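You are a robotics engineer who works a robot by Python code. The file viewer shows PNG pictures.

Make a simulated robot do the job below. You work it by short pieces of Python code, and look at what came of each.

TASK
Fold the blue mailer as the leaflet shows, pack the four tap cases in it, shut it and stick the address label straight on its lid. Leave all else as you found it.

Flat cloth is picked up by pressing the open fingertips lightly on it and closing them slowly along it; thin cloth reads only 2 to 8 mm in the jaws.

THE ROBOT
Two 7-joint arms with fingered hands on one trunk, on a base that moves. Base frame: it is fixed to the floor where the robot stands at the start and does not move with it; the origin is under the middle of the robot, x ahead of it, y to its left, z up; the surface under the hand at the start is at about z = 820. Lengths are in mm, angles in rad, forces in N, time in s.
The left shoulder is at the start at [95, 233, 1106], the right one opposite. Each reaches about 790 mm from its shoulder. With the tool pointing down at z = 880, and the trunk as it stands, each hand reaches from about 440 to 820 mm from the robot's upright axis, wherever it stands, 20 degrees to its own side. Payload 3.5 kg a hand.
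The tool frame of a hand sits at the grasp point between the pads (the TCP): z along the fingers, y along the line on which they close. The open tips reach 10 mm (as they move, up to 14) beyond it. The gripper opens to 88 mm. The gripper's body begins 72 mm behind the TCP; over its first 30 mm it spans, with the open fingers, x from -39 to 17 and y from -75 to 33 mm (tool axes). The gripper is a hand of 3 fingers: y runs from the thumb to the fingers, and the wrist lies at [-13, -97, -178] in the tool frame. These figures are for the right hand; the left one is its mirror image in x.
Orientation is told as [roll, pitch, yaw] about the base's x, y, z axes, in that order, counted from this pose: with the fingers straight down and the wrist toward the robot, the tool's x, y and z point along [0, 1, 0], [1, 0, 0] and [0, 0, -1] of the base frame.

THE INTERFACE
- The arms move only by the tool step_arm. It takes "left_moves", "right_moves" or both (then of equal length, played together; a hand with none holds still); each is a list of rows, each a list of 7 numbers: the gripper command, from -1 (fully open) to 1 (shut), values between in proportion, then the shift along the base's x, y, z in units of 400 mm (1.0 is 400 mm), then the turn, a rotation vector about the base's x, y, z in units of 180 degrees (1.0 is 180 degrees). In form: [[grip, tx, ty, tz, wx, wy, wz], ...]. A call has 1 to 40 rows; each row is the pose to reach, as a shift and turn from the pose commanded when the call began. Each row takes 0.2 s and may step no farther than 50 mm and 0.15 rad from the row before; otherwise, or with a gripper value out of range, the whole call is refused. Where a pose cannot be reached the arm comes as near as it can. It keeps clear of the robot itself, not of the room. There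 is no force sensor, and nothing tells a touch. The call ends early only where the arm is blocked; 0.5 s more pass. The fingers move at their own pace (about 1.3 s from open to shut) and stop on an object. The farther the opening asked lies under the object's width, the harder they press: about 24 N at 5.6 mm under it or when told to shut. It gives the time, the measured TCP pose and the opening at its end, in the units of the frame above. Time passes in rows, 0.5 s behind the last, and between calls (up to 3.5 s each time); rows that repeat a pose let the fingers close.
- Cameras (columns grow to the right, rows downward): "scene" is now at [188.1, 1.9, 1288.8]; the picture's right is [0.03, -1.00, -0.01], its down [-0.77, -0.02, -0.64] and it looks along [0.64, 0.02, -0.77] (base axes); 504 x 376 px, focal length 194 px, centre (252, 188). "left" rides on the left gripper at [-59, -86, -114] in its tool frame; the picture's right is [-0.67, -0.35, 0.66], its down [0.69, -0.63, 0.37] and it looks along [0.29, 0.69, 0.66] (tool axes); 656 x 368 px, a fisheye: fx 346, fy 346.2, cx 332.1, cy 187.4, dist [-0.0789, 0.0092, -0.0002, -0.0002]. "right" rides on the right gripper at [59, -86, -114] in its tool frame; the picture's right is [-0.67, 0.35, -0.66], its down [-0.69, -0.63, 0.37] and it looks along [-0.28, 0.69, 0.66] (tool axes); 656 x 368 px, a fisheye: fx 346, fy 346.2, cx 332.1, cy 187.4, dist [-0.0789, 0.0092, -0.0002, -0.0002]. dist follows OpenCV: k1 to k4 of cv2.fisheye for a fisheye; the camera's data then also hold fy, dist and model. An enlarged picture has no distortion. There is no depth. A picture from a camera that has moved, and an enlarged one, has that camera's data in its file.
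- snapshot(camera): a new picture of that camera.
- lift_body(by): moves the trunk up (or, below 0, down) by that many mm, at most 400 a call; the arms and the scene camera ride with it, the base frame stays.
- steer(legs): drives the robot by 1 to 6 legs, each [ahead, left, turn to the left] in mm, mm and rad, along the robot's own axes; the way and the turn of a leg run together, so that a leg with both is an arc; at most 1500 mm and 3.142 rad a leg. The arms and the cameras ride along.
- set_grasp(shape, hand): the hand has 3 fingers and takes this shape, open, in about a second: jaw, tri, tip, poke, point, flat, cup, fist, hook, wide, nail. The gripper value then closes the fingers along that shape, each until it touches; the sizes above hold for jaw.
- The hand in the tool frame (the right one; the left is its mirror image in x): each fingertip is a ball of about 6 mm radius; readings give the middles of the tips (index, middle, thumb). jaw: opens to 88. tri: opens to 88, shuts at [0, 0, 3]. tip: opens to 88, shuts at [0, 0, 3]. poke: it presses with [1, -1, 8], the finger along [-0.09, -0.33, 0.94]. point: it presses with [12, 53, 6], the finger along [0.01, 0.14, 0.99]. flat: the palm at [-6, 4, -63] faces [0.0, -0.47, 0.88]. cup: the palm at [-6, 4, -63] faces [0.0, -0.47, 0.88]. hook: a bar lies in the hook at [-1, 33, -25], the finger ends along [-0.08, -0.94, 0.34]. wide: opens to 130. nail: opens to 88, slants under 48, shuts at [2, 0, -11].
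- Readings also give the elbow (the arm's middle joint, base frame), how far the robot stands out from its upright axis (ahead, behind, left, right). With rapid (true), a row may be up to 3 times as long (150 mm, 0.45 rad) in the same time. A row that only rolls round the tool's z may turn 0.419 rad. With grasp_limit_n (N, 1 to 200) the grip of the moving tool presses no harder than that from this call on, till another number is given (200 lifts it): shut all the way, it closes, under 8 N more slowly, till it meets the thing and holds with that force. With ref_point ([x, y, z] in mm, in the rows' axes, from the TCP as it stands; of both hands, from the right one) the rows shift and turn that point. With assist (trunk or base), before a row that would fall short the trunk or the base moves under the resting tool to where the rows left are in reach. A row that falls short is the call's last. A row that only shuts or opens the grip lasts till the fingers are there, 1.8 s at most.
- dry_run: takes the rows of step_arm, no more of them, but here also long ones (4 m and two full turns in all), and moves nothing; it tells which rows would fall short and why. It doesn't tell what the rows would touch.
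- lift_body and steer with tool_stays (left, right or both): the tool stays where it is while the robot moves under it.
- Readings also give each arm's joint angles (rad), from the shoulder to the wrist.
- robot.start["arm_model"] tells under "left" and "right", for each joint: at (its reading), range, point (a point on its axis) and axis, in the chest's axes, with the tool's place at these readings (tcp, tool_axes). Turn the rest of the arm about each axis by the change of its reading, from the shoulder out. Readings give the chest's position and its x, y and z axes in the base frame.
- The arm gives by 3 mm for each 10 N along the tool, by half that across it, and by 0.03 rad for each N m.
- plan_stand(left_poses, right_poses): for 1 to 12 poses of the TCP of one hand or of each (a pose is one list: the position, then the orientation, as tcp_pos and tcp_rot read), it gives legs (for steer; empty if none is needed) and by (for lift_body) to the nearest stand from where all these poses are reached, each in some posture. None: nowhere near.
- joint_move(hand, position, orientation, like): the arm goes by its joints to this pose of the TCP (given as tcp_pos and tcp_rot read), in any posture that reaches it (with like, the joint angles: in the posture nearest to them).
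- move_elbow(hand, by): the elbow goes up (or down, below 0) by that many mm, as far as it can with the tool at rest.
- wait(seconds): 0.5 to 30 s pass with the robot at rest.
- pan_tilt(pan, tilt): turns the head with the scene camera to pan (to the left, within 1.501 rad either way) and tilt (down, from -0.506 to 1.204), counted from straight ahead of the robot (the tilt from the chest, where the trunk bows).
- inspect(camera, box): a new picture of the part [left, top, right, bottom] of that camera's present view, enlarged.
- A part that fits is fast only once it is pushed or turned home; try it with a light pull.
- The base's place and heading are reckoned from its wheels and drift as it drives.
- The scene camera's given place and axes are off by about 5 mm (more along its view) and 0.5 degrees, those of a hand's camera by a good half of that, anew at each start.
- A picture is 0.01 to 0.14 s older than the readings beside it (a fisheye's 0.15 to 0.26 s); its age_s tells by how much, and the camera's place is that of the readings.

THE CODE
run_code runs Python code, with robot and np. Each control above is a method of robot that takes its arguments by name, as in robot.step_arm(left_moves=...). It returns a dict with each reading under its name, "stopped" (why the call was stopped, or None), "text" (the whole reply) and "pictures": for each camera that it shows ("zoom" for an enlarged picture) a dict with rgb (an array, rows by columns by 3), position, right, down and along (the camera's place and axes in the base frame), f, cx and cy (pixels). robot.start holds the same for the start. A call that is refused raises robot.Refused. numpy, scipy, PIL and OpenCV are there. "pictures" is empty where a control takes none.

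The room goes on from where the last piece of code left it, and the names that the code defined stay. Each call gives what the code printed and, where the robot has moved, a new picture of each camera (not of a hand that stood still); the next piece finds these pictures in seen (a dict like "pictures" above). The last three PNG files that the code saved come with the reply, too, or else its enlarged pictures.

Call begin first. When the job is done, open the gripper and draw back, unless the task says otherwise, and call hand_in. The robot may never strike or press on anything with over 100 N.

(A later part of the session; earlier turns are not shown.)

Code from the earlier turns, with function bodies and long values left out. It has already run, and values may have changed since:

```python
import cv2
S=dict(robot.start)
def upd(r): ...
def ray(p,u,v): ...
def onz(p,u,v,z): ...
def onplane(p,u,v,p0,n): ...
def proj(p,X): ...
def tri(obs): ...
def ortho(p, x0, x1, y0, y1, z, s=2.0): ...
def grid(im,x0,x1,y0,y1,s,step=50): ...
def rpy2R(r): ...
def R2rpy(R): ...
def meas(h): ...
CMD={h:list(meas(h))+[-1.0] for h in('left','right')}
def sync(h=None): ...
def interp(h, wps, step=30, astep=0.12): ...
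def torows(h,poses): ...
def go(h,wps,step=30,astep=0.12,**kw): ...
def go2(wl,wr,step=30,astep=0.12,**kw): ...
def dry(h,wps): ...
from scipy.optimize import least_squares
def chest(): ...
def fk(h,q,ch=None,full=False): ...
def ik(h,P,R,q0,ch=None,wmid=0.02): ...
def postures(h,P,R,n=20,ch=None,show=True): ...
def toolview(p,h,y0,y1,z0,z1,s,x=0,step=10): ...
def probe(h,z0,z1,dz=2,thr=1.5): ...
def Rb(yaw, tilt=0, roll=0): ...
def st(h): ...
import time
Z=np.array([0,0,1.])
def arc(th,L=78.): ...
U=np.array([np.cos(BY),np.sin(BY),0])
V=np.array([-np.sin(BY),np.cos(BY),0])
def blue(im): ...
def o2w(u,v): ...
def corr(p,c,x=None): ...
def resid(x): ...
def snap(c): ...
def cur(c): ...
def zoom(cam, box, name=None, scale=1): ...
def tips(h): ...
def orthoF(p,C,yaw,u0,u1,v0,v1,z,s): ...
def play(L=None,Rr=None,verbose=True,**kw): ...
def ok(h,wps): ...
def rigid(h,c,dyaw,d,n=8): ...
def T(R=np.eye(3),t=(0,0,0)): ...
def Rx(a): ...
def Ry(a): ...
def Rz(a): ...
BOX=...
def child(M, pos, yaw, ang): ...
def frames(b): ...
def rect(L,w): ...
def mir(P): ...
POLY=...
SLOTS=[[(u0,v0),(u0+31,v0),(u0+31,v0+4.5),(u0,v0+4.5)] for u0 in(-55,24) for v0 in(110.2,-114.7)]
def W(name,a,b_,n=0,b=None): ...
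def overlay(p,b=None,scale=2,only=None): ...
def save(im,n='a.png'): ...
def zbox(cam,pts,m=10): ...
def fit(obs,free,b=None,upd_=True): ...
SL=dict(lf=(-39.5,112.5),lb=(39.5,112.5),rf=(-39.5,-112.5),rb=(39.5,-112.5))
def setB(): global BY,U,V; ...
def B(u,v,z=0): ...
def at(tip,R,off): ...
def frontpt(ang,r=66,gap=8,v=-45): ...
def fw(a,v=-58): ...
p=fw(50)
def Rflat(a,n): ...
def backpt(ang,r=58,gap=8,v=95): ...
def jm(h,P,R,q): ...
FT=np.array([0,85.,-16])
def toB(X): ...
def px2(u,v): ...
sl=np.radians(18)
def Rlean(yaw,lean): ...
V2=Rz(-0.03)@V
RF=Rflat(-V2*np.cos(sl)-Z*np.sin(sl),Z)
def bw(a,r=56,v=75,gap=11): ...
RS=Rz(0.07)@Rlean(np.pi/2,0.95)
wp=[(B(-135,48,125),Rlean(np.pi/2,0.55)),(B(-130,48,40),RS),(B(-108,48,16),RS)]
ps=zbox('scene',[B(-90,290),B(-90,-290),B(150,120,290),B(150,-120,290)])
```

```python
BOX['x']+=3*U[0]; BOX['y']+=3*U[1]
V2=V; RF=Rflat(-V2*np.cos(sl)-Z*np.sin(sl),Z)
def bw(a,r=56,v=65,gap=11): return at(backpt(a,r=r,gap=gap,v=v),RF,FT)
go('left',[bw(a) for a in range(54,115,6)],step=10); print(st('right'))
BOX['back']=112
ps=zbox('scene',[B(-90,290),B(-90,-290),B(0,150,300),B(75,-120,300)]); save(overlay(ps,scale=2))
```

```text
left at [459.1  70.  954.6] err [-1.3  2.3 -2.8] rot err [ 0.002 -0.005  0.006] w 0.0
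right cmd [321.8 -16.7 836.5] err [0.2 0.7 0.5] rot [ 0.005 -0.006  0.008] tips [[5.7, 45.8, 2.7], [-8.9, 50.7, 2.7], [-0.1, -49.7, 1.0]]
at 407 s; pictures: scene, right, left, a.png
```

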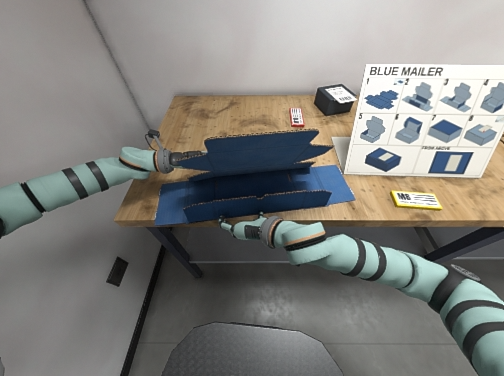

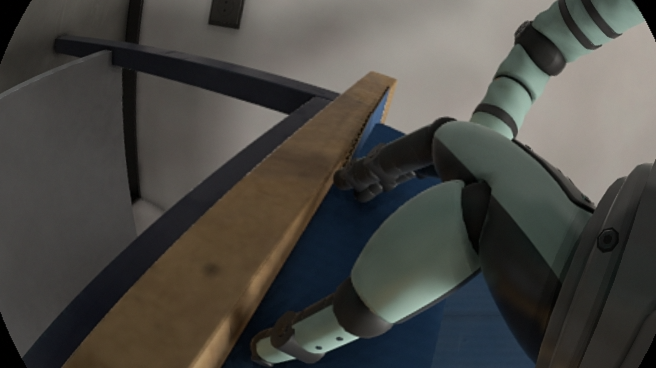

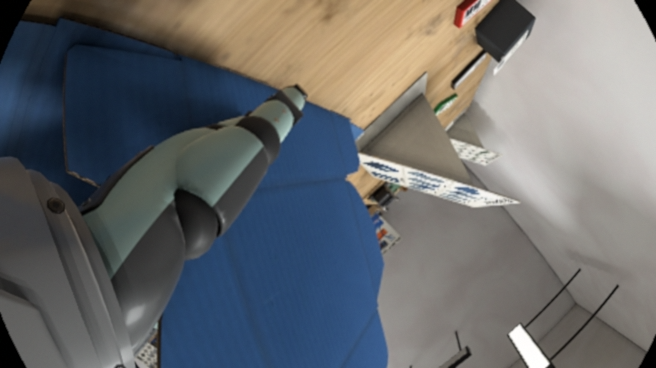

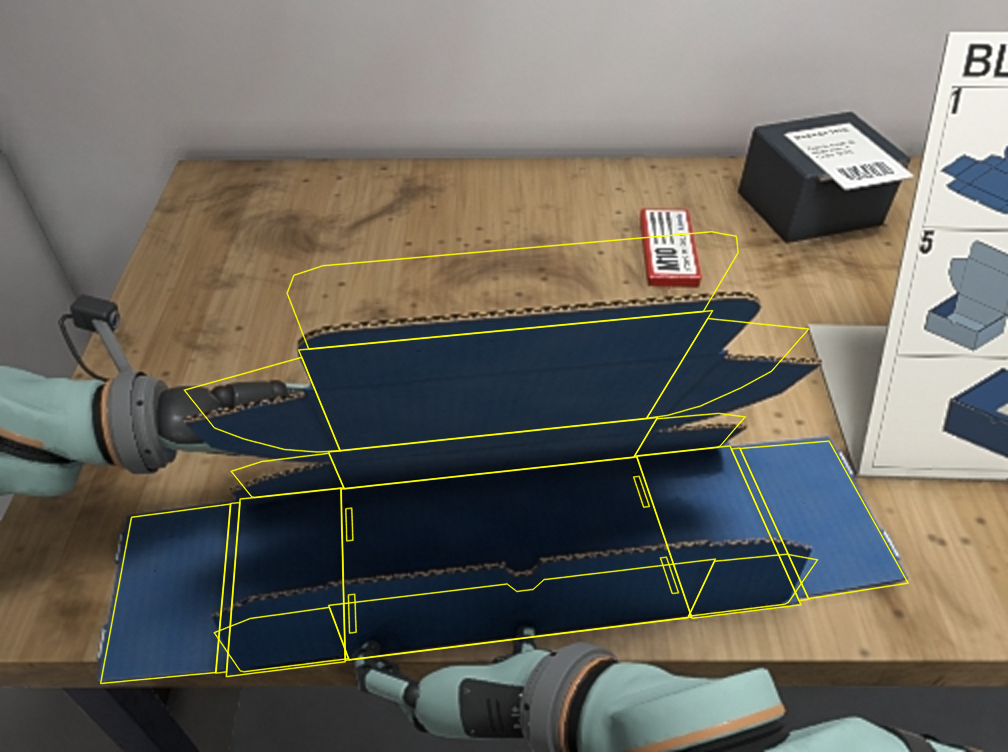

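```python
fit([(ps,'lid',(146,-107.5),px2(724,353)),(ps,'dr',(67,114),px2(820,361)),(ps,'back',(77.5,-113),px2(660,430)),(ps,'dl',(67,-114),px2(187,420))],['back','lid'])
go('left',[bw(a) for a in (118,122,126)],step=10)
p1=zbox('scene',[B(-90,290),B(-90,-290),B(0,150,300),B(75,-120,300)]); BOX['back']=134; i1=overlay(p1,scale=1)
go('left',[bw(a) for a in range(118,60,-8)],step=10)
BOX['back']=86;BOX['lid']=1
ps=zbox('scene',[B(-90,290),B(-90,-290),B(90,150,300),B(90,-120,300)]); save(overlay(ps,scale=2)); save(i1,'b.png')
```

```text
{'back': 119.112, 'lid': -0.397} res [2.3 2.3 2.7 2.7]
left at [449.1  67.1 952. ] err [-0.3  1.9 -1.5] rot err [ 0.002 -0.007  0.006] w 0.0
left at [506.1  81.1 942.2] err [-1.8  2.6 -3.8] rot err [-0.001  0.004 -0.001] w 0.0
at 413 s; pictures: scene, left, a.png, b.png
```

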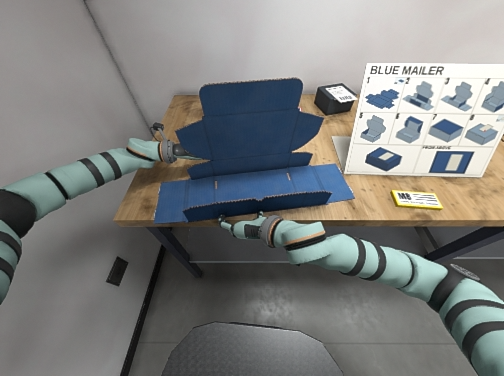

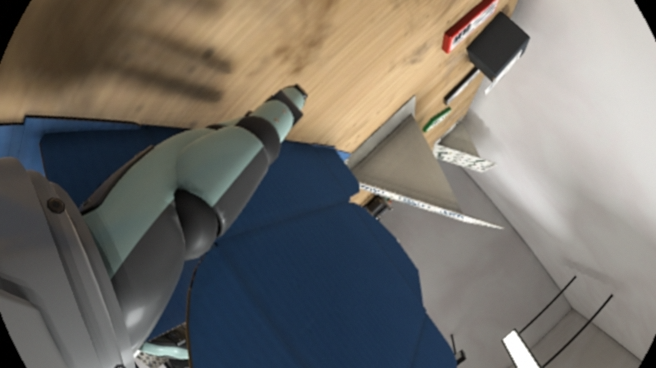

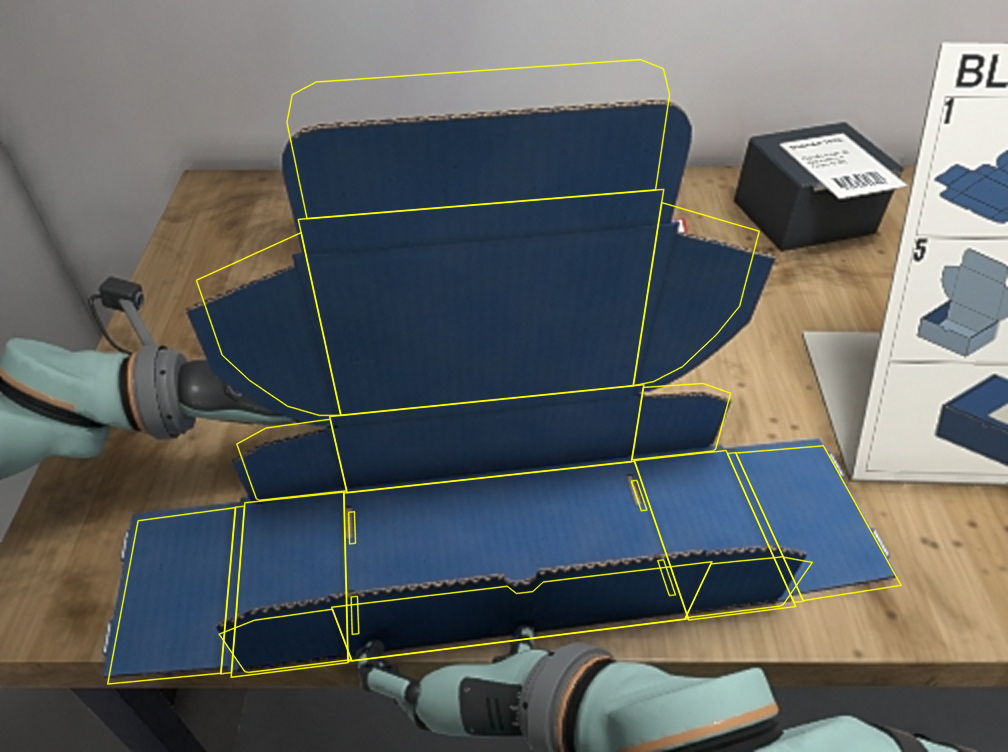

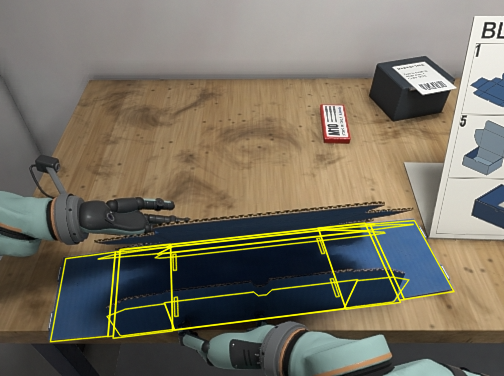

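```python
go2([(CMD['left'][0]+150*V+20*Z,None),(CMD['left'][0]+160*V+200*Z-120*U,None)],[(CMD['right'][0]-30*U+15*Z,None),(CMD['right'][0]-40*U+140*Z-60*V,Rlean(np.pi/2,0.4))],step=30)
print(S['left_elbow'],S['left_tcp_pos'],S['left_joint angles'])
upd(robot.steer(legs=[[-90,0,0]])); sync()
print(S['left_tcp_pos'])
```

```text
left at [ 352.4  209.5 1144.7] err [-3.1  1.5 -1.3] rot err [0.001 0.006 0.003] w 0.0
right at [298.1 -83.1 975.8] err [ 2.   1.  -0.7] rot err [ 0.003 -0.002  0.004] w 82.1
[14.4, 447.1, 1186.6] [352.4, 209.5, 1144.7] [0.881, 1.934, -0.831, 1.873, 0.003, 1.283, -2.171]
[264.2, 211.3, 1143.1]
at 418 s; pictures: scene, right, left
```

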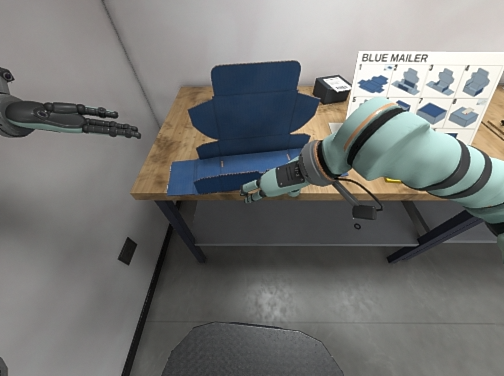

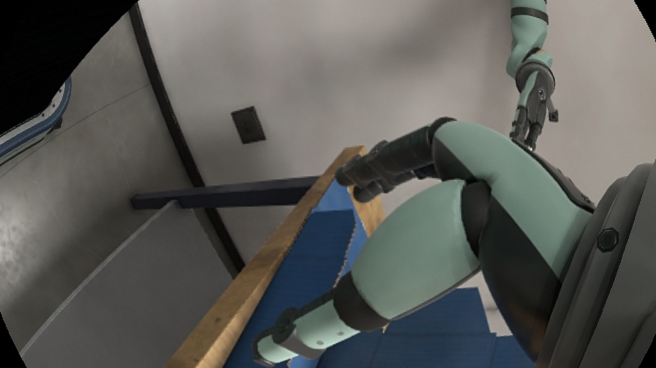

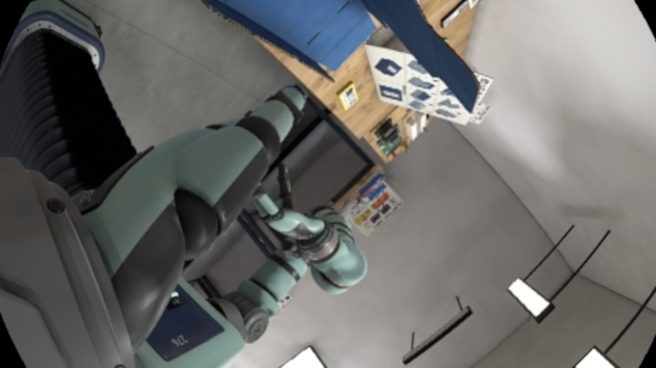

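```python
go('right',[([240,-330,1020],Rb(0.7))],step=40,astep=0.14)
go('left',[([240,60,1190],None)],step=40)
R=rpy2R([0,0,-1.0]); P=np.array([260,90,1150.])
q,ep,er=ik('left',P,R,np.array([1.5,1.0,-0.6,1.6,2.2,-1.9,0.3])); print(np.round(q,2),ep,er)
jm('left',P,R,q)
upd(robot.set_grasp(shape='jaw',hand='left')); CMD['left'][2]=-1; sync('left')
go('left',[([330,300,1000],Rb(-1.5))],step=40,astep=0.14); print(S['left_elbow'])
ps=zbox('scene',[B(-90,290),B(-90,-290),B(90,150,300),B(90,-120,300)]); BOX['back']=93; save(overlay(ps,scale=2))
pl=snap('left'); save(overlay(pl,scale=2),'b.png')
```

```text
right at [ 242.5 -327.8 1019.9] err [ 2.5  2.2 -0.1] rot err [0.002 0.001 0.003] w 82.1
left at [ 239.3   57.7 1190.8] err [-0.7 -2.3  0.8] rot err [ 0.    -0.001  0.   ] w 0.0
[ 1.71  1.33 -0.73  1.88  2.47 -1.71  0.61] 0.0065383272026299346 0.00022376586716082918
left [260.5, 90.0, 1148.8] [1.628, 1.319, -0.686, 1.908, 2.435, -1.702, 0.611] [76.6, 385.9, 1184.0]
left at [332.  300.2 998.6] err [ 2.   0.2 -1.4] rot err [-0.002  0.002  0.004] w 87.6
[40.2, 425.8, 1102.6]
at 428 s; pictures: scene, right, left, a.png, b.png
```

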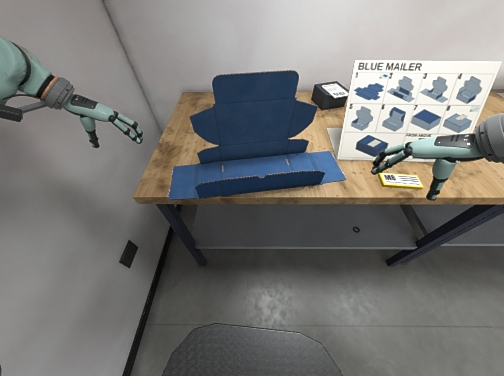

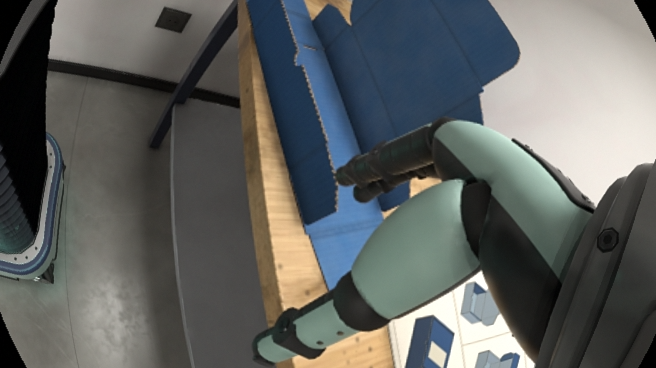

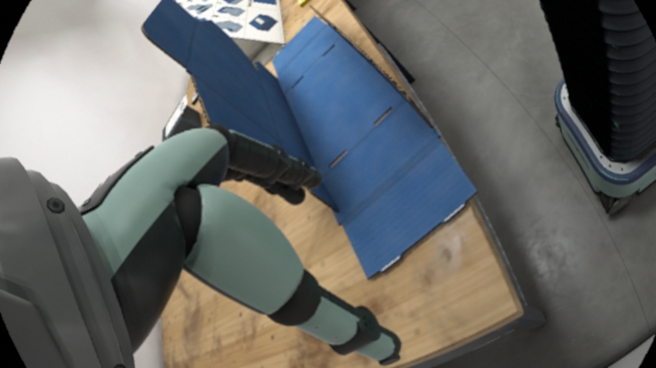

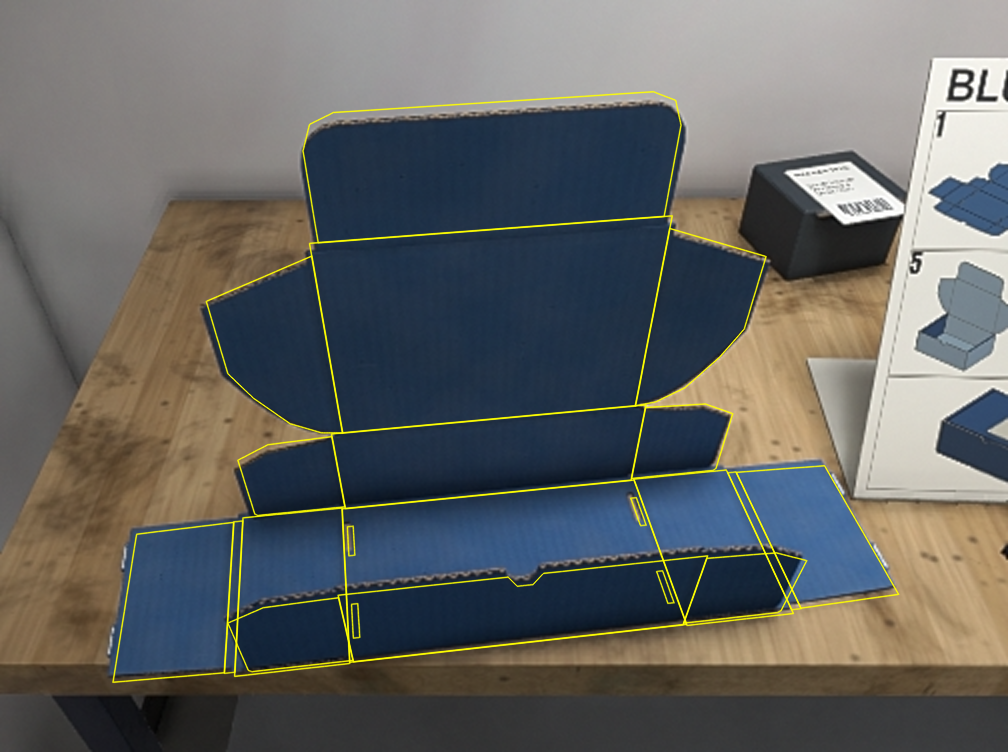

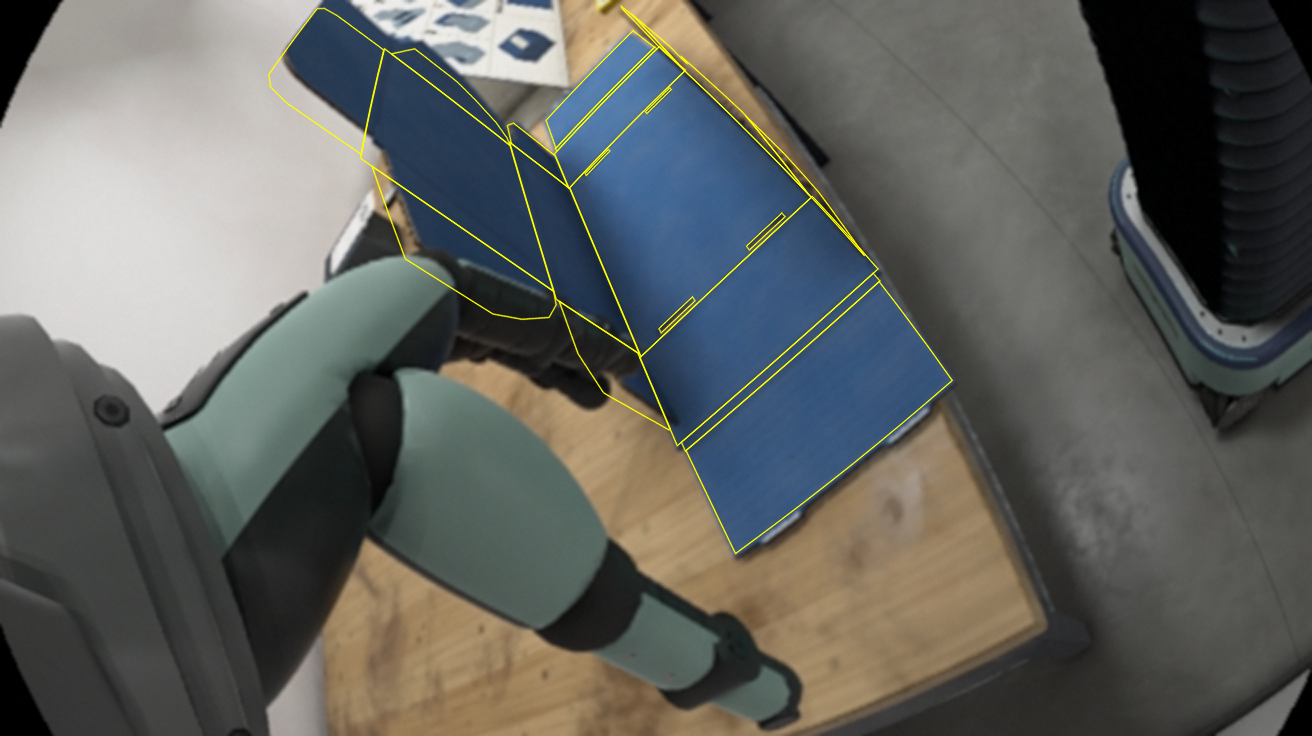

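```python
fit([(pl,'il',(74,70),px2(953,381)),(pl,'il',(74,-70),px2(737,557)),(pl,'base',SL['lb'],(338,158.5)),(pl,'base',SL['lf'],(383,116)),(pl,'base',SL['rb'],(297,81)),(pl,'lid',(146,107.5),px2(378,146)),(ps,'lid',(146,-107.5),px2(673,222)),(ps,'front',(77.5,-11),px2(509,568)),(ps,'ir',(74,-70),px2(892,589))],['x','y','yaw','back','front']); setB()
RP=Rb(0)
wp=[(B(-80,-35,150),RP,0.1),(B(-78,-35,30),RP)]
assert ok('right',wp)
go('right',wp[:1],step=30,astep=0.14); sync('right'); go('right',wp[1:],step=20)
go('right',[(None,None,1.0)],grasp_limit_n=20); print(S['right_fingertips'])
```

```text
{'x': 422.783, 'y': -41.732, 'yaw': 0.233, 'back': 96.058, 'front': 88.834} res [0.6 0.9 0.5 1.1 2.3 2.9 1.4 2.3 1.7]
right at [352.4 -94.5 973.2] err [-0.6 -0.3  0.7] rot err [-0.006 -0.001  0.01 ] w 54.0
right at [355.7 -92.2 852.4] err [ 0.7  1.6 -0.1] rot err [ 0.001  0.004 -0.01 ] w 38.4
right at [355.2 -93.1 852.7] err [0.2 0.7 0.2] rot err [ 0.001  0.004 -0.01 ] w 0.0
[[6.3, 3.3, 3.3], [-7.0, 2.6, 2.5], [-0.1, -6.6, 2.2]]
at 434 s; pictures: scene, right
```

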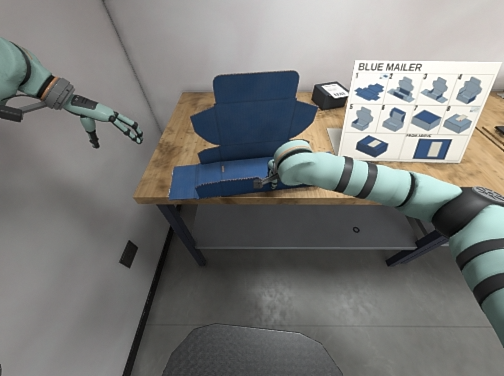

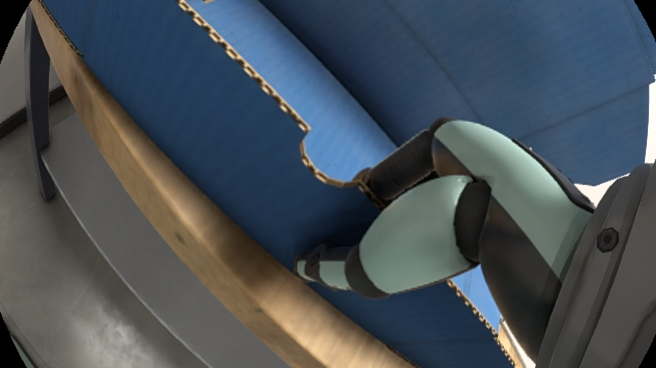

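```python
def carry(h,x,y,yaw,n=10):
    c=B(0,0); dy=yaw-BOX['yaw']; d=[x-BOX['x'],y-BOX['y'],0]
    w=rigid(h,c,dy,d,n); assert ok(h,w[-1:])
    go(h,w); BOX.update(x=x,y=y,yaw=yaw); setB()
carry('right',405,-10,0.04)
pl=snap('left'); save(overlay(pl,scale=2),'b.png')
```

```text
right at [329.9 -46.3 851.9] err [ 1.4  1.8 -0.6] rot err [ 0.006 -0.003 -0.008] w 0.0
at 436 s; pictures: scene, right, b.png
```

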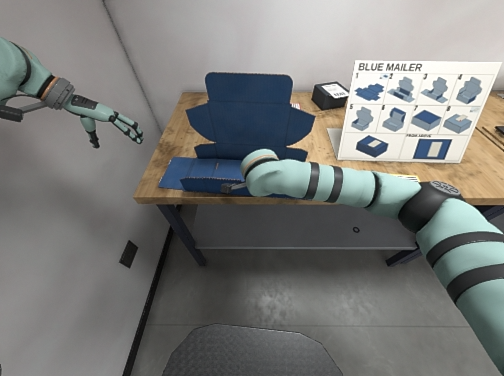

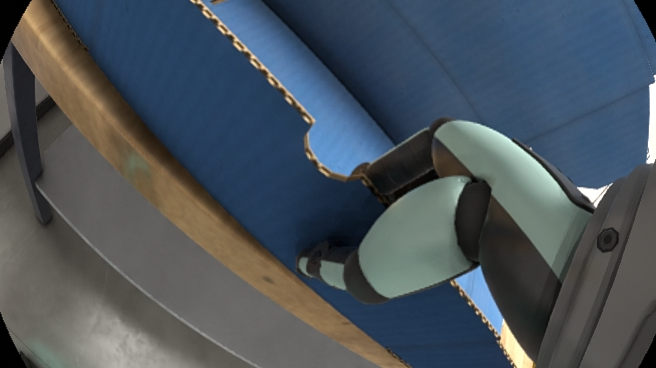

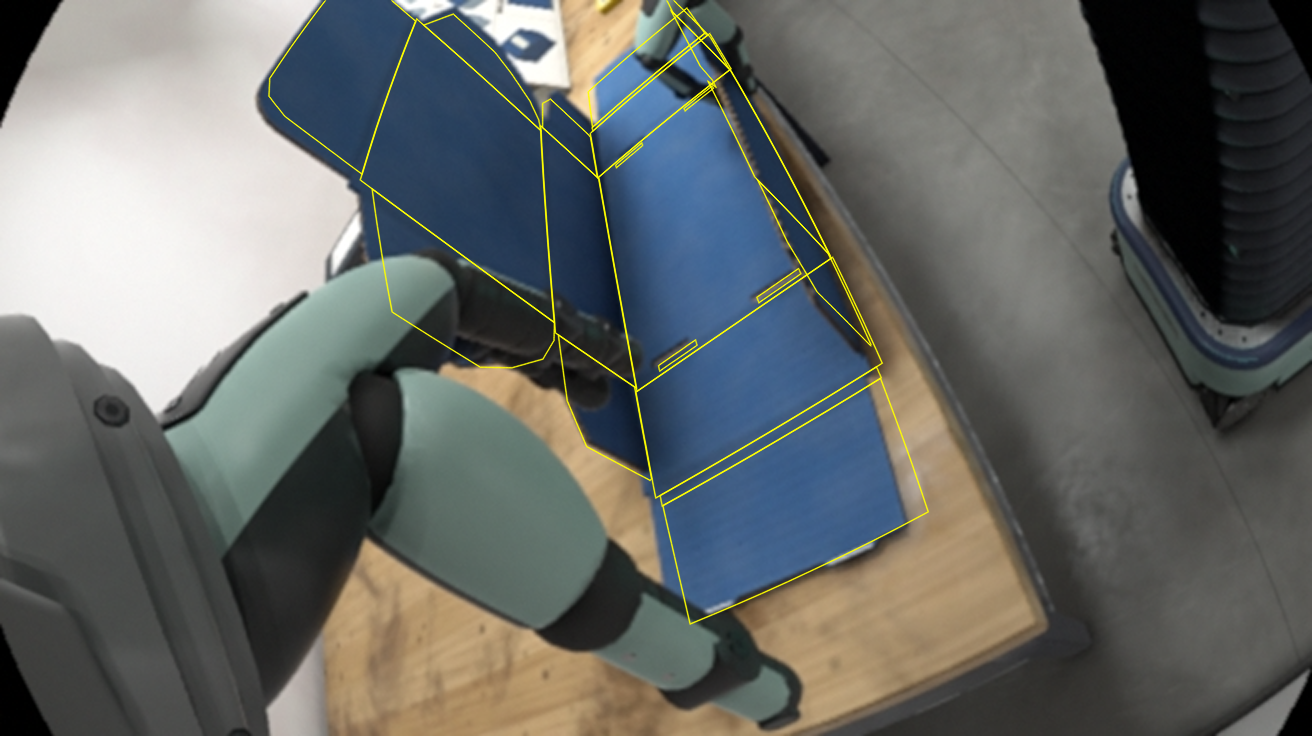

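```python
fit([(pl,'il',(74,70),px2(908,528)),(pl,'base',SL['lb'],px2(673,353)),(pl,'base',SL['lf'],px2(772,284)),(pl,'base',SL['rb'],px2(630,152)),(pl,'lid',(146,107.5),px2(348,184)),(pl,'sl',(77.5,-76.5),px2(645,497))],['x','y','yaw','back']); setB()
upd(robot.set_grasp(shape='point',hand='left')); CMD['left'][2]=-1; upd(robot.wait(seconds=1)); sync('left'); print(S['left_fingertips'])
PT={'left':np.array([-12,53,0.]),'right':np.array([12,53,0.])}
RQ=Rb(-0.9,0.35)
def inback(a,r=62,v=-5): return at(backpt(a,r=r,gap=-7.5,v=v),RQ,PT['left'])
wp=[at(B(10,110,150),RQ,PT['left']),at(B(30,0,90),RQ,PT['left']),inback(104)]
assert ok('left',wp+[inback(65)])
go('left',wp,step=30,astep=0.14); sync('left')
go('left',[inback(a) for a in (98,92,86,80,74,70)]); print(st('right'))
go('left',[inback(a) for a in (78,86,94,104)]+[at(B(20,20,80),RQ,PT['left'])])
ps=zbox('scene',[B(-90,290),B(-90,-290),B(90,150,300),B(90,-120,300)]); BOX['back']=88; save(overlay(ps,scale=2))
```

```text
{'x': 405.513, 'y': -11.723, 'yaw': 0.005, 'back': 94.808} res [2.5 1.8 2.8 1.6 2.2 0.7]
[[-11.9, 52.6, -0.1], [7.8, -6.3, -48.2], [-15.0, 25.5, -22.3]]
left at [435.1  28.8 861.2] err [-1.9 -1.1 -1.5] rot err [ 0.     0.001 -0.004] w 80.6
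left at [472.9  30.4 866.8] err [-0.5  0.3  1.6] rot err [ 0.002  0.002 -0.003] w 0.2
right cmd [328.5 -48.1 852.5] err [1.6 1.  0.1] rot [ 0.008 -0.004 -0.011] tips [[8.1, 3.0, 2.4], [-10.2, -0.2, 2.2], [2.2, -7.7, 2.4]]
left at [404.2  56.7 885.7] err [0.6 2.  1.4] rot err [ 0.003 -0.    -0.002] w 80.4
at 446 s; pictures: scene, left, a.png
```

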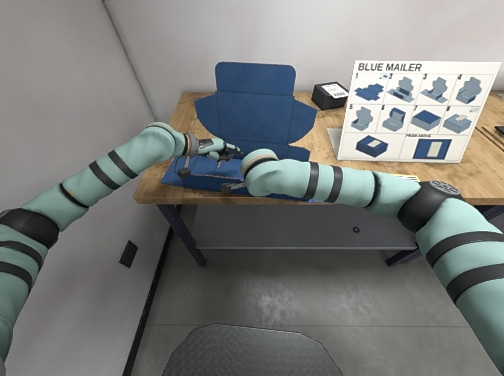

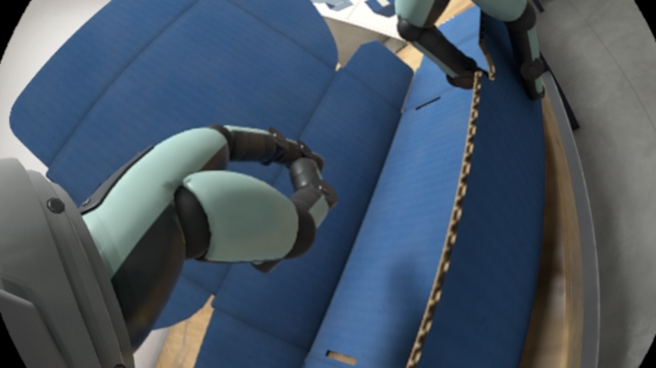

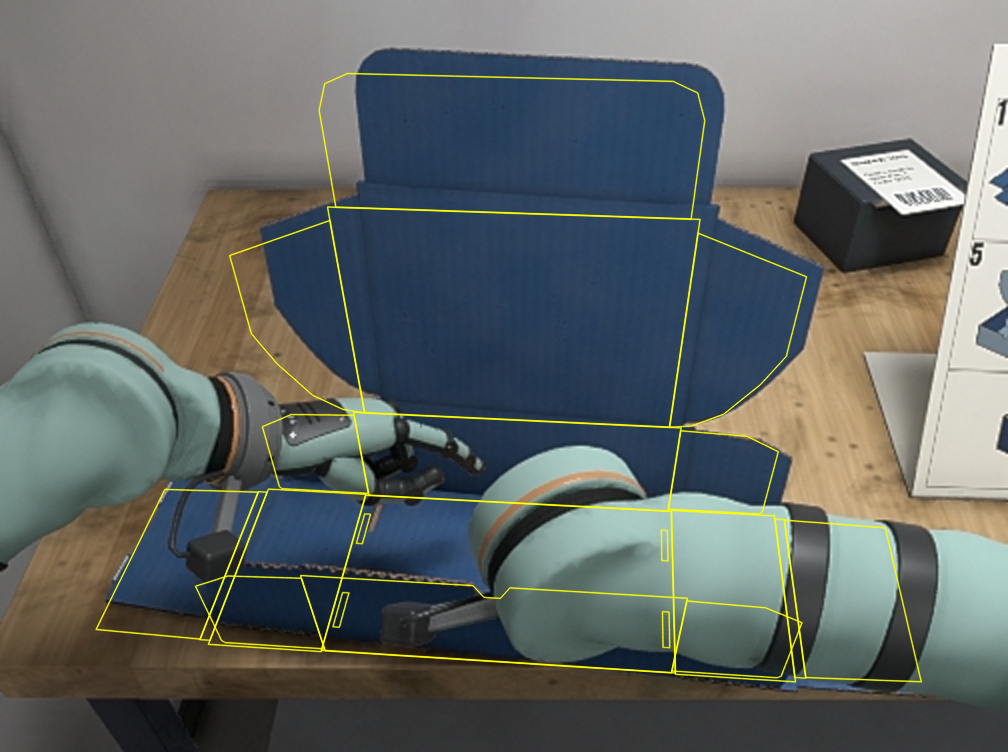

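```python
go('left',[at(B(10,150,170),RQ,PT['left']),([340,270,990],Rb(-1.45))],step=30,astep=0.14)
BOX['yaw']=-0.06; BOX['x']=408;BOX['y']=-17; setB()
carry('right',405,-10,0.03,5)
go('right',[(None,None,0.1)])
go('right',[(CMD['right'][0]+100*Z,None),([330,-280,990],Rb(1.45),-1)],step=30,astep=0.14)
pl=snap('left'); pr=snap('right'); BOX['back']=87
save(np.vstack([overlay(pl,scale=2)[:,300:1100],overlay(pr,scale=2)[:,200:1000]]))
```

```text
left at [340.5 270.8 993.3] err [0.5 0.8 3.3] rot err [-0.005 -0.004 -0.006] w 80.4
right at [329.6 -46.5 851. ] err [ 1.   1.6 -1.5] rot err [ 0.002 -0.002 -0.013] w 0.0
right at [328.9 -47.9 852.2] err [ 0.3  0.2 -0.3] rot err [ 0.002 -0.002 -0.013] w 38.8
right at [ 329.5 -280.   990.7] err [-0.5  0.   0.7] rot err [ 0.002  0.004 -0.005] w 83.1
at 455 s; pictures: scene, right, left, a.png
```

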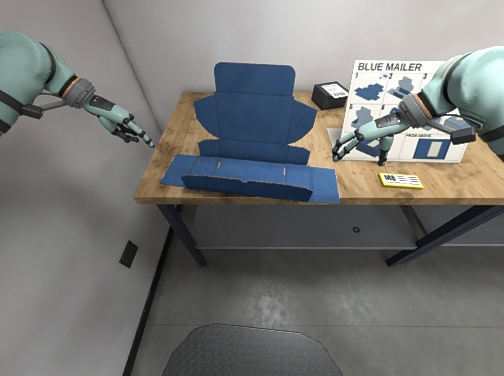

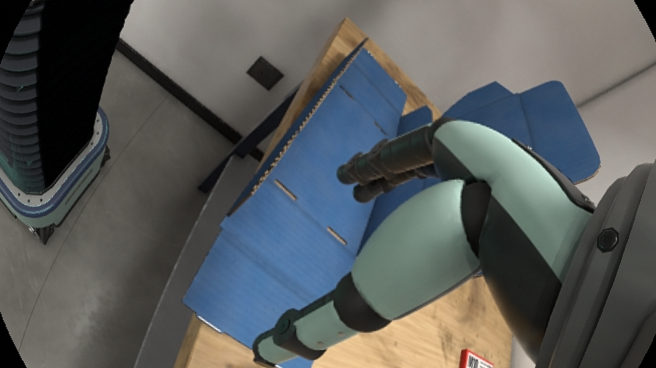

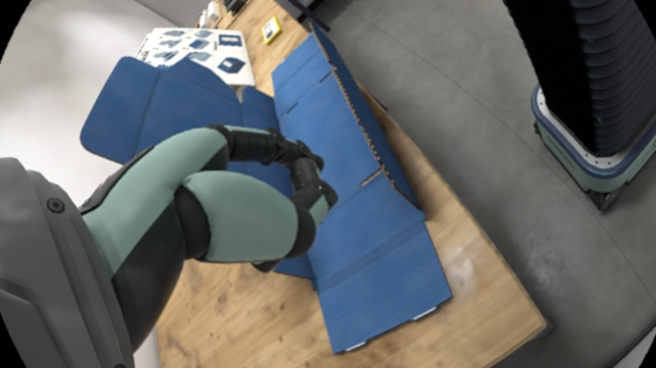

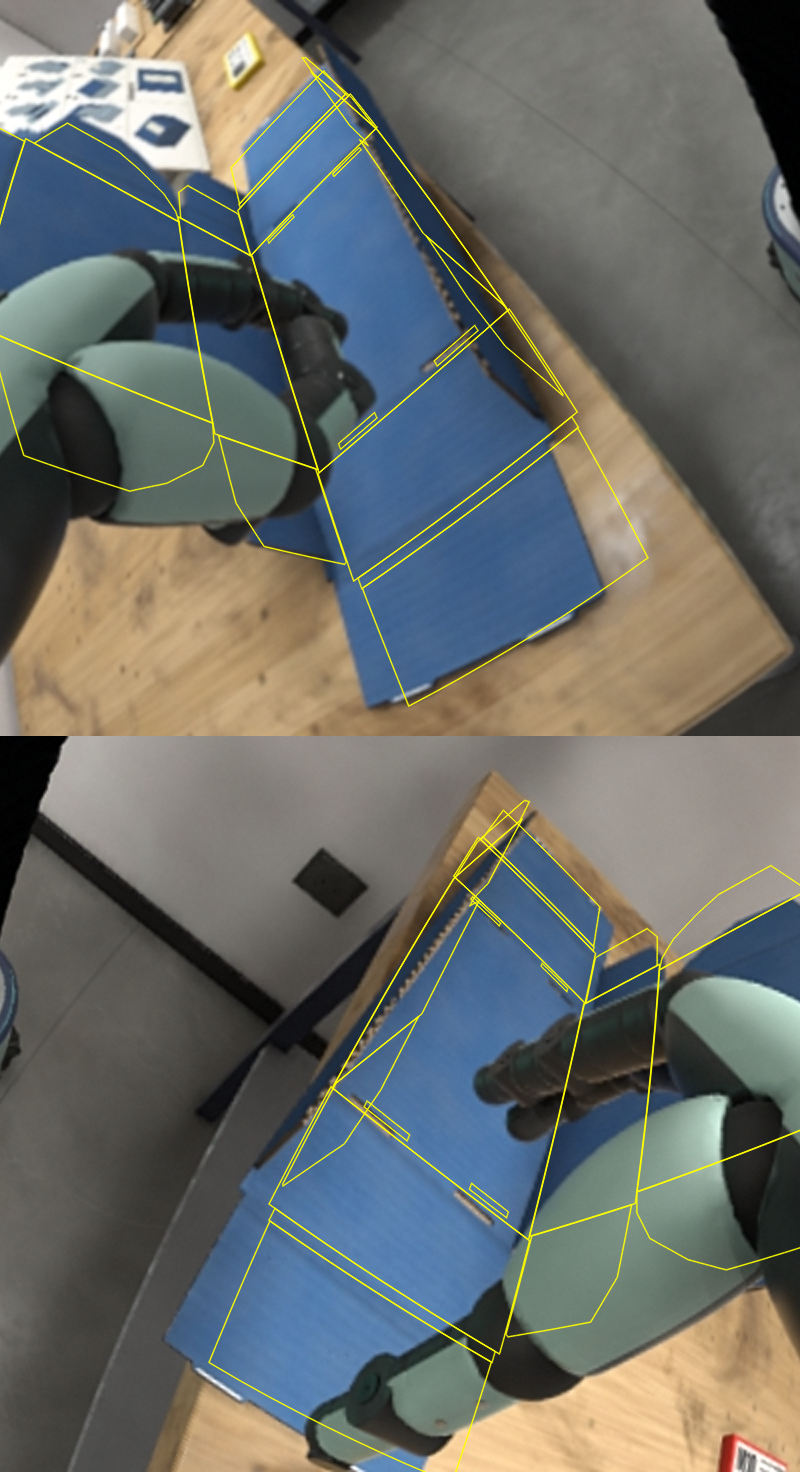

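```python
from scipy.ndimage import map_coordinates, distance_transform_edt
from matplotlib.path import Path as MPath
```

```text
Traceback (most recent call last):
  File "code97", line 3, in <module>
    from matplotlib.path import Path as MPath
ModuleNotFoundError: No module named 'matplotlib'
at 455 s; pictures: none, as the robot has not moved
```

```python
from scipy.ndimage import map_coordinates, distance_transform_edt
HINGE={'base':[0,1,2,3],'front':[7],'back':[1,3],'efl':[5],'efr':[5],'ebl':[5],'ebr':[5],'lid':[0,1,2,3],'tuck':[7],'dl':[6],'dr':[6],'sl':[1,3],'sr':[1,3],'tl':[0,1,2,3],'tr':[0,1,2,3],'il':[3],'ir':[3]}
HINGE['front']=[0,6,7]; HINGE['back']=[0,1,2,3]
def edgepts(step=7):
    out=[]
    for k,P in POLY.items():
        P=np.array(P,float)
        for i in range(len(P)):
            if i in HINGE[k]: continue
            a,b_=P[i],P[(i+1)%len(P)]; n=max(1,int(np.linalg.norm(b_-a)/step))
            for t in (np.arange(n)+.5)/n: out.append((k,a+(b_-a)*t))
    for s in SLOTS:
        s=np.array(s); 
        for t in (0.1,0.5,0.9): out+= [('base',s[0]+(s[1]-s[0])*t),('base',s[3]+(s[2]-s[3])*t)]
        out+=[('base',(s[0]+s[3])/2),('base',(s[1]+s[2])/2)]
    return out
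EP=edgepts(); EPK=np.array([k for k,_ in EP]); EPX=np.array([[p[0],p[1],0,1.] for _,p in EP])
def worldpts(b):
    F=frames(b); X=np.zeros((len(EP),3))
    for k in POLY: m=EPK==k; X[m]=(EPX[m]@F[k].T)[:,:3]
    return X
def visible(b,X,o):
    F=frames(b); vis=np.ones(len(X),bool)
    for k,P in POLY.items():
        Fi=np.linalg.inv(F[k]); ol=(Fi@np.r_[o,1])[:3]; Xl=X@Fi[:3,:3].T+Fi[:3,3]
        t=ol[2]/(ol[2]-Xl[:,2]+1e-9); H=ol[:2]+t[:,None]*(Xl[:,:2]-ol[:2]); cand=(t>0)&(t<1)&(np.abs(Xl[:,2])>2.5)
        C=np.array(P,np.float32)
        for i in np.where(cand&vis)[0]:
            if cv2.pointPolygonTest(C,(float(H[i,0]),float(H[i,1])),True)>-1.5: vis[i]=False
    return vis
def edgemap(p):
    im=p['rgb'].astype(np.float32); bl=((im[...,2]-im[...,0])/(im.sum(2)+20)>0.15)&(im[...,2]>im[...,1]*1.12)
    bl=cv2.morphologyEx(bl.astype(np.uint8),cv2.MORPH_OPEN,np.ones((3,3),np.uint8))>0
    mint=(im[...,1]>im[...,0]*1.1)&(im[...,1]>im[...,2]*0.97)
    mint=cv2.dilate(cv2.morphologyEx(mint.astype(np.uint8),cv2.MORPH_OPEN,np.ones((4,4),np.uint8)),np.ones((9,9),np.uint8))>0
    sd=distance_transform_edt(bl)-distance_transform_edt(~bl); sd=sd-np.sign(sd)*0.5
    return sd,mint
def capsule_occl(X,o):
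    occ=np.zeros(len(X),bool)
    for h in('left','right'):
        P,R=meas(h); tp=np.array(S[h+'_fingertips']); sx=1 if h=='right' else -1
        segs=[(tp[0],[0,32,-70],15),(tp[1],[0,32,-70],15),(tp[2],[0,-22,-75],17),([0,30,-72],[0,-40,-110],26)]
        segs=[(R@np.array(a,float)+P,R@np.array(b_,float)+P,r) for a,b_,r in segs]
        if np.linalg.norm(o-P)>170 or True:
            wr=R@np.array([-13*sx,-97,-178.])+P
            if np.linalg.norm(o-wr)>120: segs+=[(R@np.array([0,-45,-115.])+P,wr,52),(wr,np.array(S[h+'_elbow']),55)]
        for a,b_,r in segs:
            for t in np.linspace(0,1,10):
                c=a+(b_-a)*t; d=X-o; L=np.linalg.norm(d,axis=1); d=d/L[:,None]; s=np.clip(d@(c-o),0,L)
                occ|=np.linalg.norm(o+s[:,None]*d-c,axis=1)<r
    return occ
def autofit(pics,free,scales=(10,4,1.5),prior=None):
    b=dict(BOX); maps=[edgemap(p) for p in pics]
    for sc in scales:
        X=worldpts(b); sel=[]
        for p,(sd,mint) in zip(pics,maps):
            uv=proj(p,X); H,Wd=sd.shape
            m=(uv[:,0]>3)&(uv[:,0]<Wd-4)&(uv[:,1]>3)&(uv[:,1]<H-4)&(((X-p['position'])@p['along'])>20)
            m&=visible(b,X,p['position'])&~capsule_occl(X,p['position'])
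            m[m]&=~mint[uv[m,1].astype(int),uv[m,0].astype(int)]
            sel.append((m,np.linalg.norm(X-p['position'],axis=1)[m]/p['f']))
        def f(x):
            bb=dict(b); bb.update(zip(free,x)); X=worldpts(bb); out=[]
            for p,(sd,_),(m,mm) in zip(pics,maps,sel):
                uv=proj(p,X[m]); out.append(map_coordinates(sd,[uv[:,1],uv[:,0]],order=1,mode='nearest')*mm)
            return np.concatenate(out+[[(x[i]-BOX[k])*(5 if k=='yaw' else 0.05) for i,k in enumerate(free)]])
        s=least_squares(f,[b[k] for k in free],loss='cauchy',f_scale=sc,x_scale=[0.005 if k=='yaw' else 1 for k in free],diff_step=None,jac=lambda x:np.stack([(f(x+np.eye(len(x))[i]*h)-f(x-np.eye(len(x))[i]*h))/(2*h) for i,h in enumerate([0.002 if k=='yaw' else 0.4 for k in free])],1),max_nfev=30)
        b.update(zip(free,map(float,s.x)))
    BOX.update(b); setB(); print({k:round(BOX[k],3 if k=='yaw' else 1) for k in free},'inliers',round(float(np.mean(np.abs(s.fun)<1.5)),2),len(s.fun))
def sceneview(hi=300):
    return zbox('scene',[B(-100,290),B(-100,-290),B(90,150,hi),B(90,-150,hi),B(80,290),B(80,-290)])
def show(pics,name='a.png',h=460):
    ims=[]
    for p in pics:
        im=overlay(p,scale=2); uv=proj(p,worldpts(BOX))*2
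        x0,y0=np.maximum(uv.min(0)-20,0).astype(int); x1,y1=np.minimum(uv.max(0)+20,[im.shape[1],im.shape[0]]).astype(int)
        im=im[y0:y1,x0:x1]; ims.append(cv2.resize(im,(int(im.shape[1]*h/im.shape[0]),h),interpolation=cv2.INTER_AREA))
    save(np.hstack(ims),name)
BOX.update(yaw=-0.05,x=405,y=-12,lid=0)
ps=sceneview(); t0=time.time()
autofit([pl,pr,ps],['x','y','yaw','front','back','lid']); print(time.time()-t0)
show([pl,pr,ps])
```

```text
{'x': 408.1, 'y': -15.8, 'yaw': -0.055, 'front': 85.5, 'back': 84.4, 'lid': -0.7} inliers 0.49 899
0.5538508892059326
at 455 s; pictures: a.png
```

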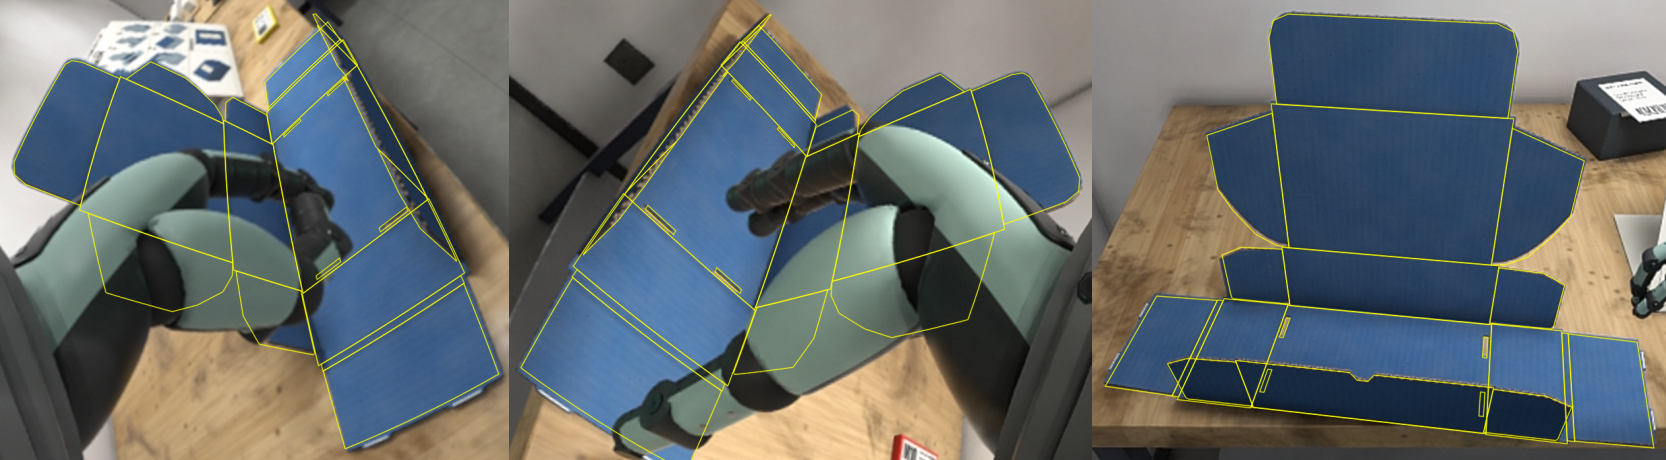

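```python
def earpt(name,ang,r=48,h=45,gap=8):
    b=dict(BOX); b[name]=ang; b['front']=89; b['back']=89
    return W(name,r,h*(1 if name in('efl','ebr') else -1),-gap,b)
RQL=Rb(-np.pi/2,0.4)
def eL(name,a,**k): return at(earpt(name,a,**k),RQL,PT['left'])
RH=Rb(np.pi/2)
assert ok('right',[(B(-12,-10,120),RH),(B(-12,-10,3),RH)])
assert ok('left',[eL('efl',-25),eL('efl',60),eL('efl',135),eL('ebl',-20),eL('ebl',135)])
go('right',[(B(-12,-10,130),RH,-1),(B(-12,-10,25),RH)],step=30); sync('right')
go('right',[(B(-12,-10,3.5),RH)],step=5)
p=eL('efl',-22)
go('left',[(p[0]+70*Z,p[1]),p],step=30); sync('left')
go('left',[eL('efl',a) for a in range(-10,91,10)]); print(st('right'))
```

```text
left hand would fall short: row 4, 5 (row 4: the arm is stretched; short by 111.0 mm and 0.0 rad; the last pose is in reach with the trunk moved by -150.0 mm; with assist the robot looks for a place from which the rows are in reach)
left fingertips at the last pose, as now bent (base frame): [[450.0, 70.0, 870.0], [473.0, 141.0, 892.0], [448.0, 103.0, 880.0]]
Traceback (most recent call last):
  File "code99", line 9, in <module>
    assert ok('left',[eL('efl',-25),eL('efl',60),eL('efl',135),eL('ebl',-20),eL('ebl',135)])
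           ~~^^^^^^^^^^^^^^^^^^^^^^^^^^^^^^^^^^^^^^^^^^^^^^^^^^^^^^^^^^^^^^^^^^^^^^^^^^^^^^^
AssertionError
at 455 s; pictures: scene
```

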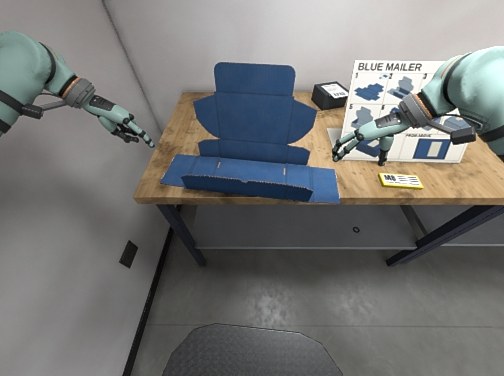

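```python
go2([(CMD['left'][0]+[-40,10,0],None)],[(CMD['right'][0]+[-60,0,0],None)],verbose=False)
upd(robot.steer(legs=[[130,0,0]])); sync(); print(S['robot x, y, heading'])
ps=sceneview(); pl=snap('left'); pr=snap('right'); autofit([pl,pr,ps],['x','y','yaw','front','back','lid'])
RQL=Rb(-np.pi/2,0.4); RH=Rb(np.pi/2)
assert ok('right',[(B(-12,-10,120),RH),(B(-12,-10,3),RH)])
assert ok('left',[eL('efl',-25),eL('efl',60),eL('efl',135),eL('ebl',-20),eL('ebl',135)])
go('right',[(B(-12,-10,130),RH,-1),(B(-12,-10,25),RH)],step=30); sync('right')
go('right',[(B(-12,-10,3.5),RH)],step=5)
p=eL('efl',-22)
go('left',[(p[0]+70*Z,p[1]),p],step=30); sync('left')
go('left',[eL('efl',a) for a in range(-10,91,10)]); print(st('right'))
```

```text
[-66.4, -74.8, 0.001]
{'x': 406.8, 'y': -14.4, 'yaw': -0.053, 'front': 86.0, 'back': 84.5, 'lid': -0.3} inliers 0.42 1052
right at [393.2 -22.5 846.4] err [-1.1  1.2 -1.1] rot err [ 0.005 -0.     0.004] w 83.1
right at [395.8 -24.7 830.1] err [ 1.5 -1.   4.1] rot err [ 0.01  -0.004 -0.006] w 82.4
left at [327.1 194.9 845.1] err [-1.  -1.  -1.3] rot err [0.001 0.001 0.001] w 80.4
left at [400.9 159.3 849.2] err [1.3 0.7 1.5] rot err [0.001 0.001 0.001] w 80.4
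right cmd [394.3 -23.7 826. ] err [1.9 0.8 5. ] rot [ 0.014 -0.009 -0.014] tips [[5.0, 48.4, 1.8], [-10.0, 51.0, 3.3], [-0.7, -50.5, 0.8]]
at 469 s; pictures: scene, right, left, 602_zoom.png
```

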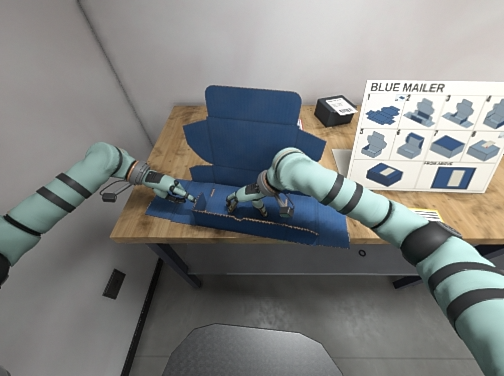

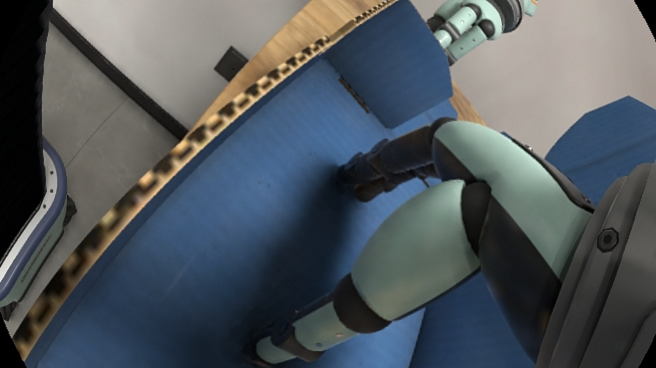

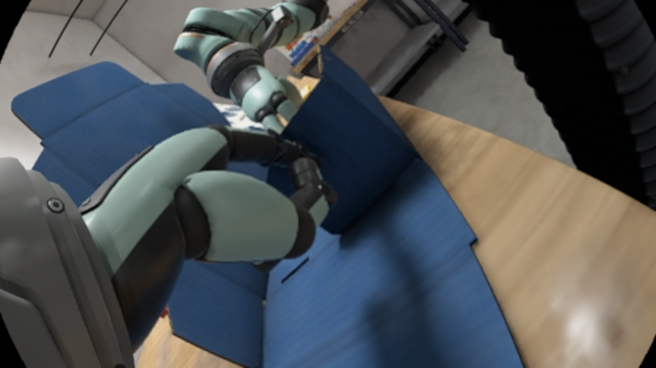

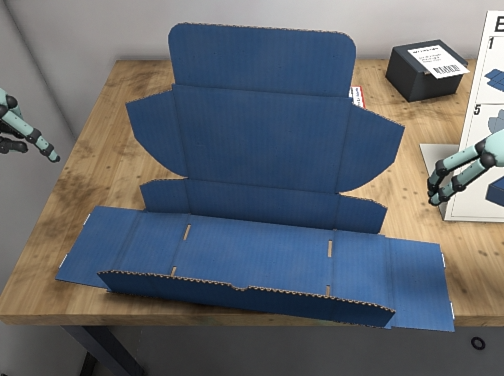

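```python
BOX.update(efl=85,yaw=-0.13)
ps=sceneview(); pl=snap('left'); pr=snap('right'); autofit([pl,pr,ps],['x','y','yaw','front','back','efl'])
go('left',[eL('efl',a) for a in range(95,131,7)]); print(st('right'))
BOX['efl']=128
ps=sceneview(); pl=snap('left'); pr=snap('right'); autofit([pl,pr,ps],['x','y','yaw','front','back','efl']); show([pl,pr,ps],'b.png')
go('left',[eL('efl',a) for a in range(120,59,-12)]+[eL('efl',60,gap=30)])
BOX['efl']=85
ps=sceneview(); pl=snap('left'); pr=snap('right'); autofit([pl,pr,ps],['x','y','yaw','front','back','efl']); show([pl,pr,ps])
```

```text
{'x': 416.0, 'y': -16.3, 'yaw': -0.097, 'front': 88.5, 'back': 85.2, 'efl': 107.8} inliers 0.49 495
left at [406.  126.4 848.6] err [0.9 0.9 1. ] rot err [-0.002  0.001  0.001] w 0.0
right cmd [394.3 -23.7 826. ] err [2.1 1.  5.1] rot [ 0.016 -0.009 -0.014] tips [[5.0, 48.4, 1.8], [-8.6, 49.9, 2.8], [-0.7, -50.5, 0.8]]
{'x': 415.6, 'y': -16.5, 'yaw': -0.099, 'front': 90.2, 'back': 85.4, 'efl': 106.6} inliers 0.49 458
left at [399.  202.5 847.8] err [2.  1.3 0.5] rot err [-0.002  0.001  0.001] w 0.0
{'x': 416.1, 'y': -17.1, 'yaw': -0.094, 'front': 87.0, 'back': 85.6, 'efl': 77.9} inliers 0.47 512
at 473 s; pictures: scene, left
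```

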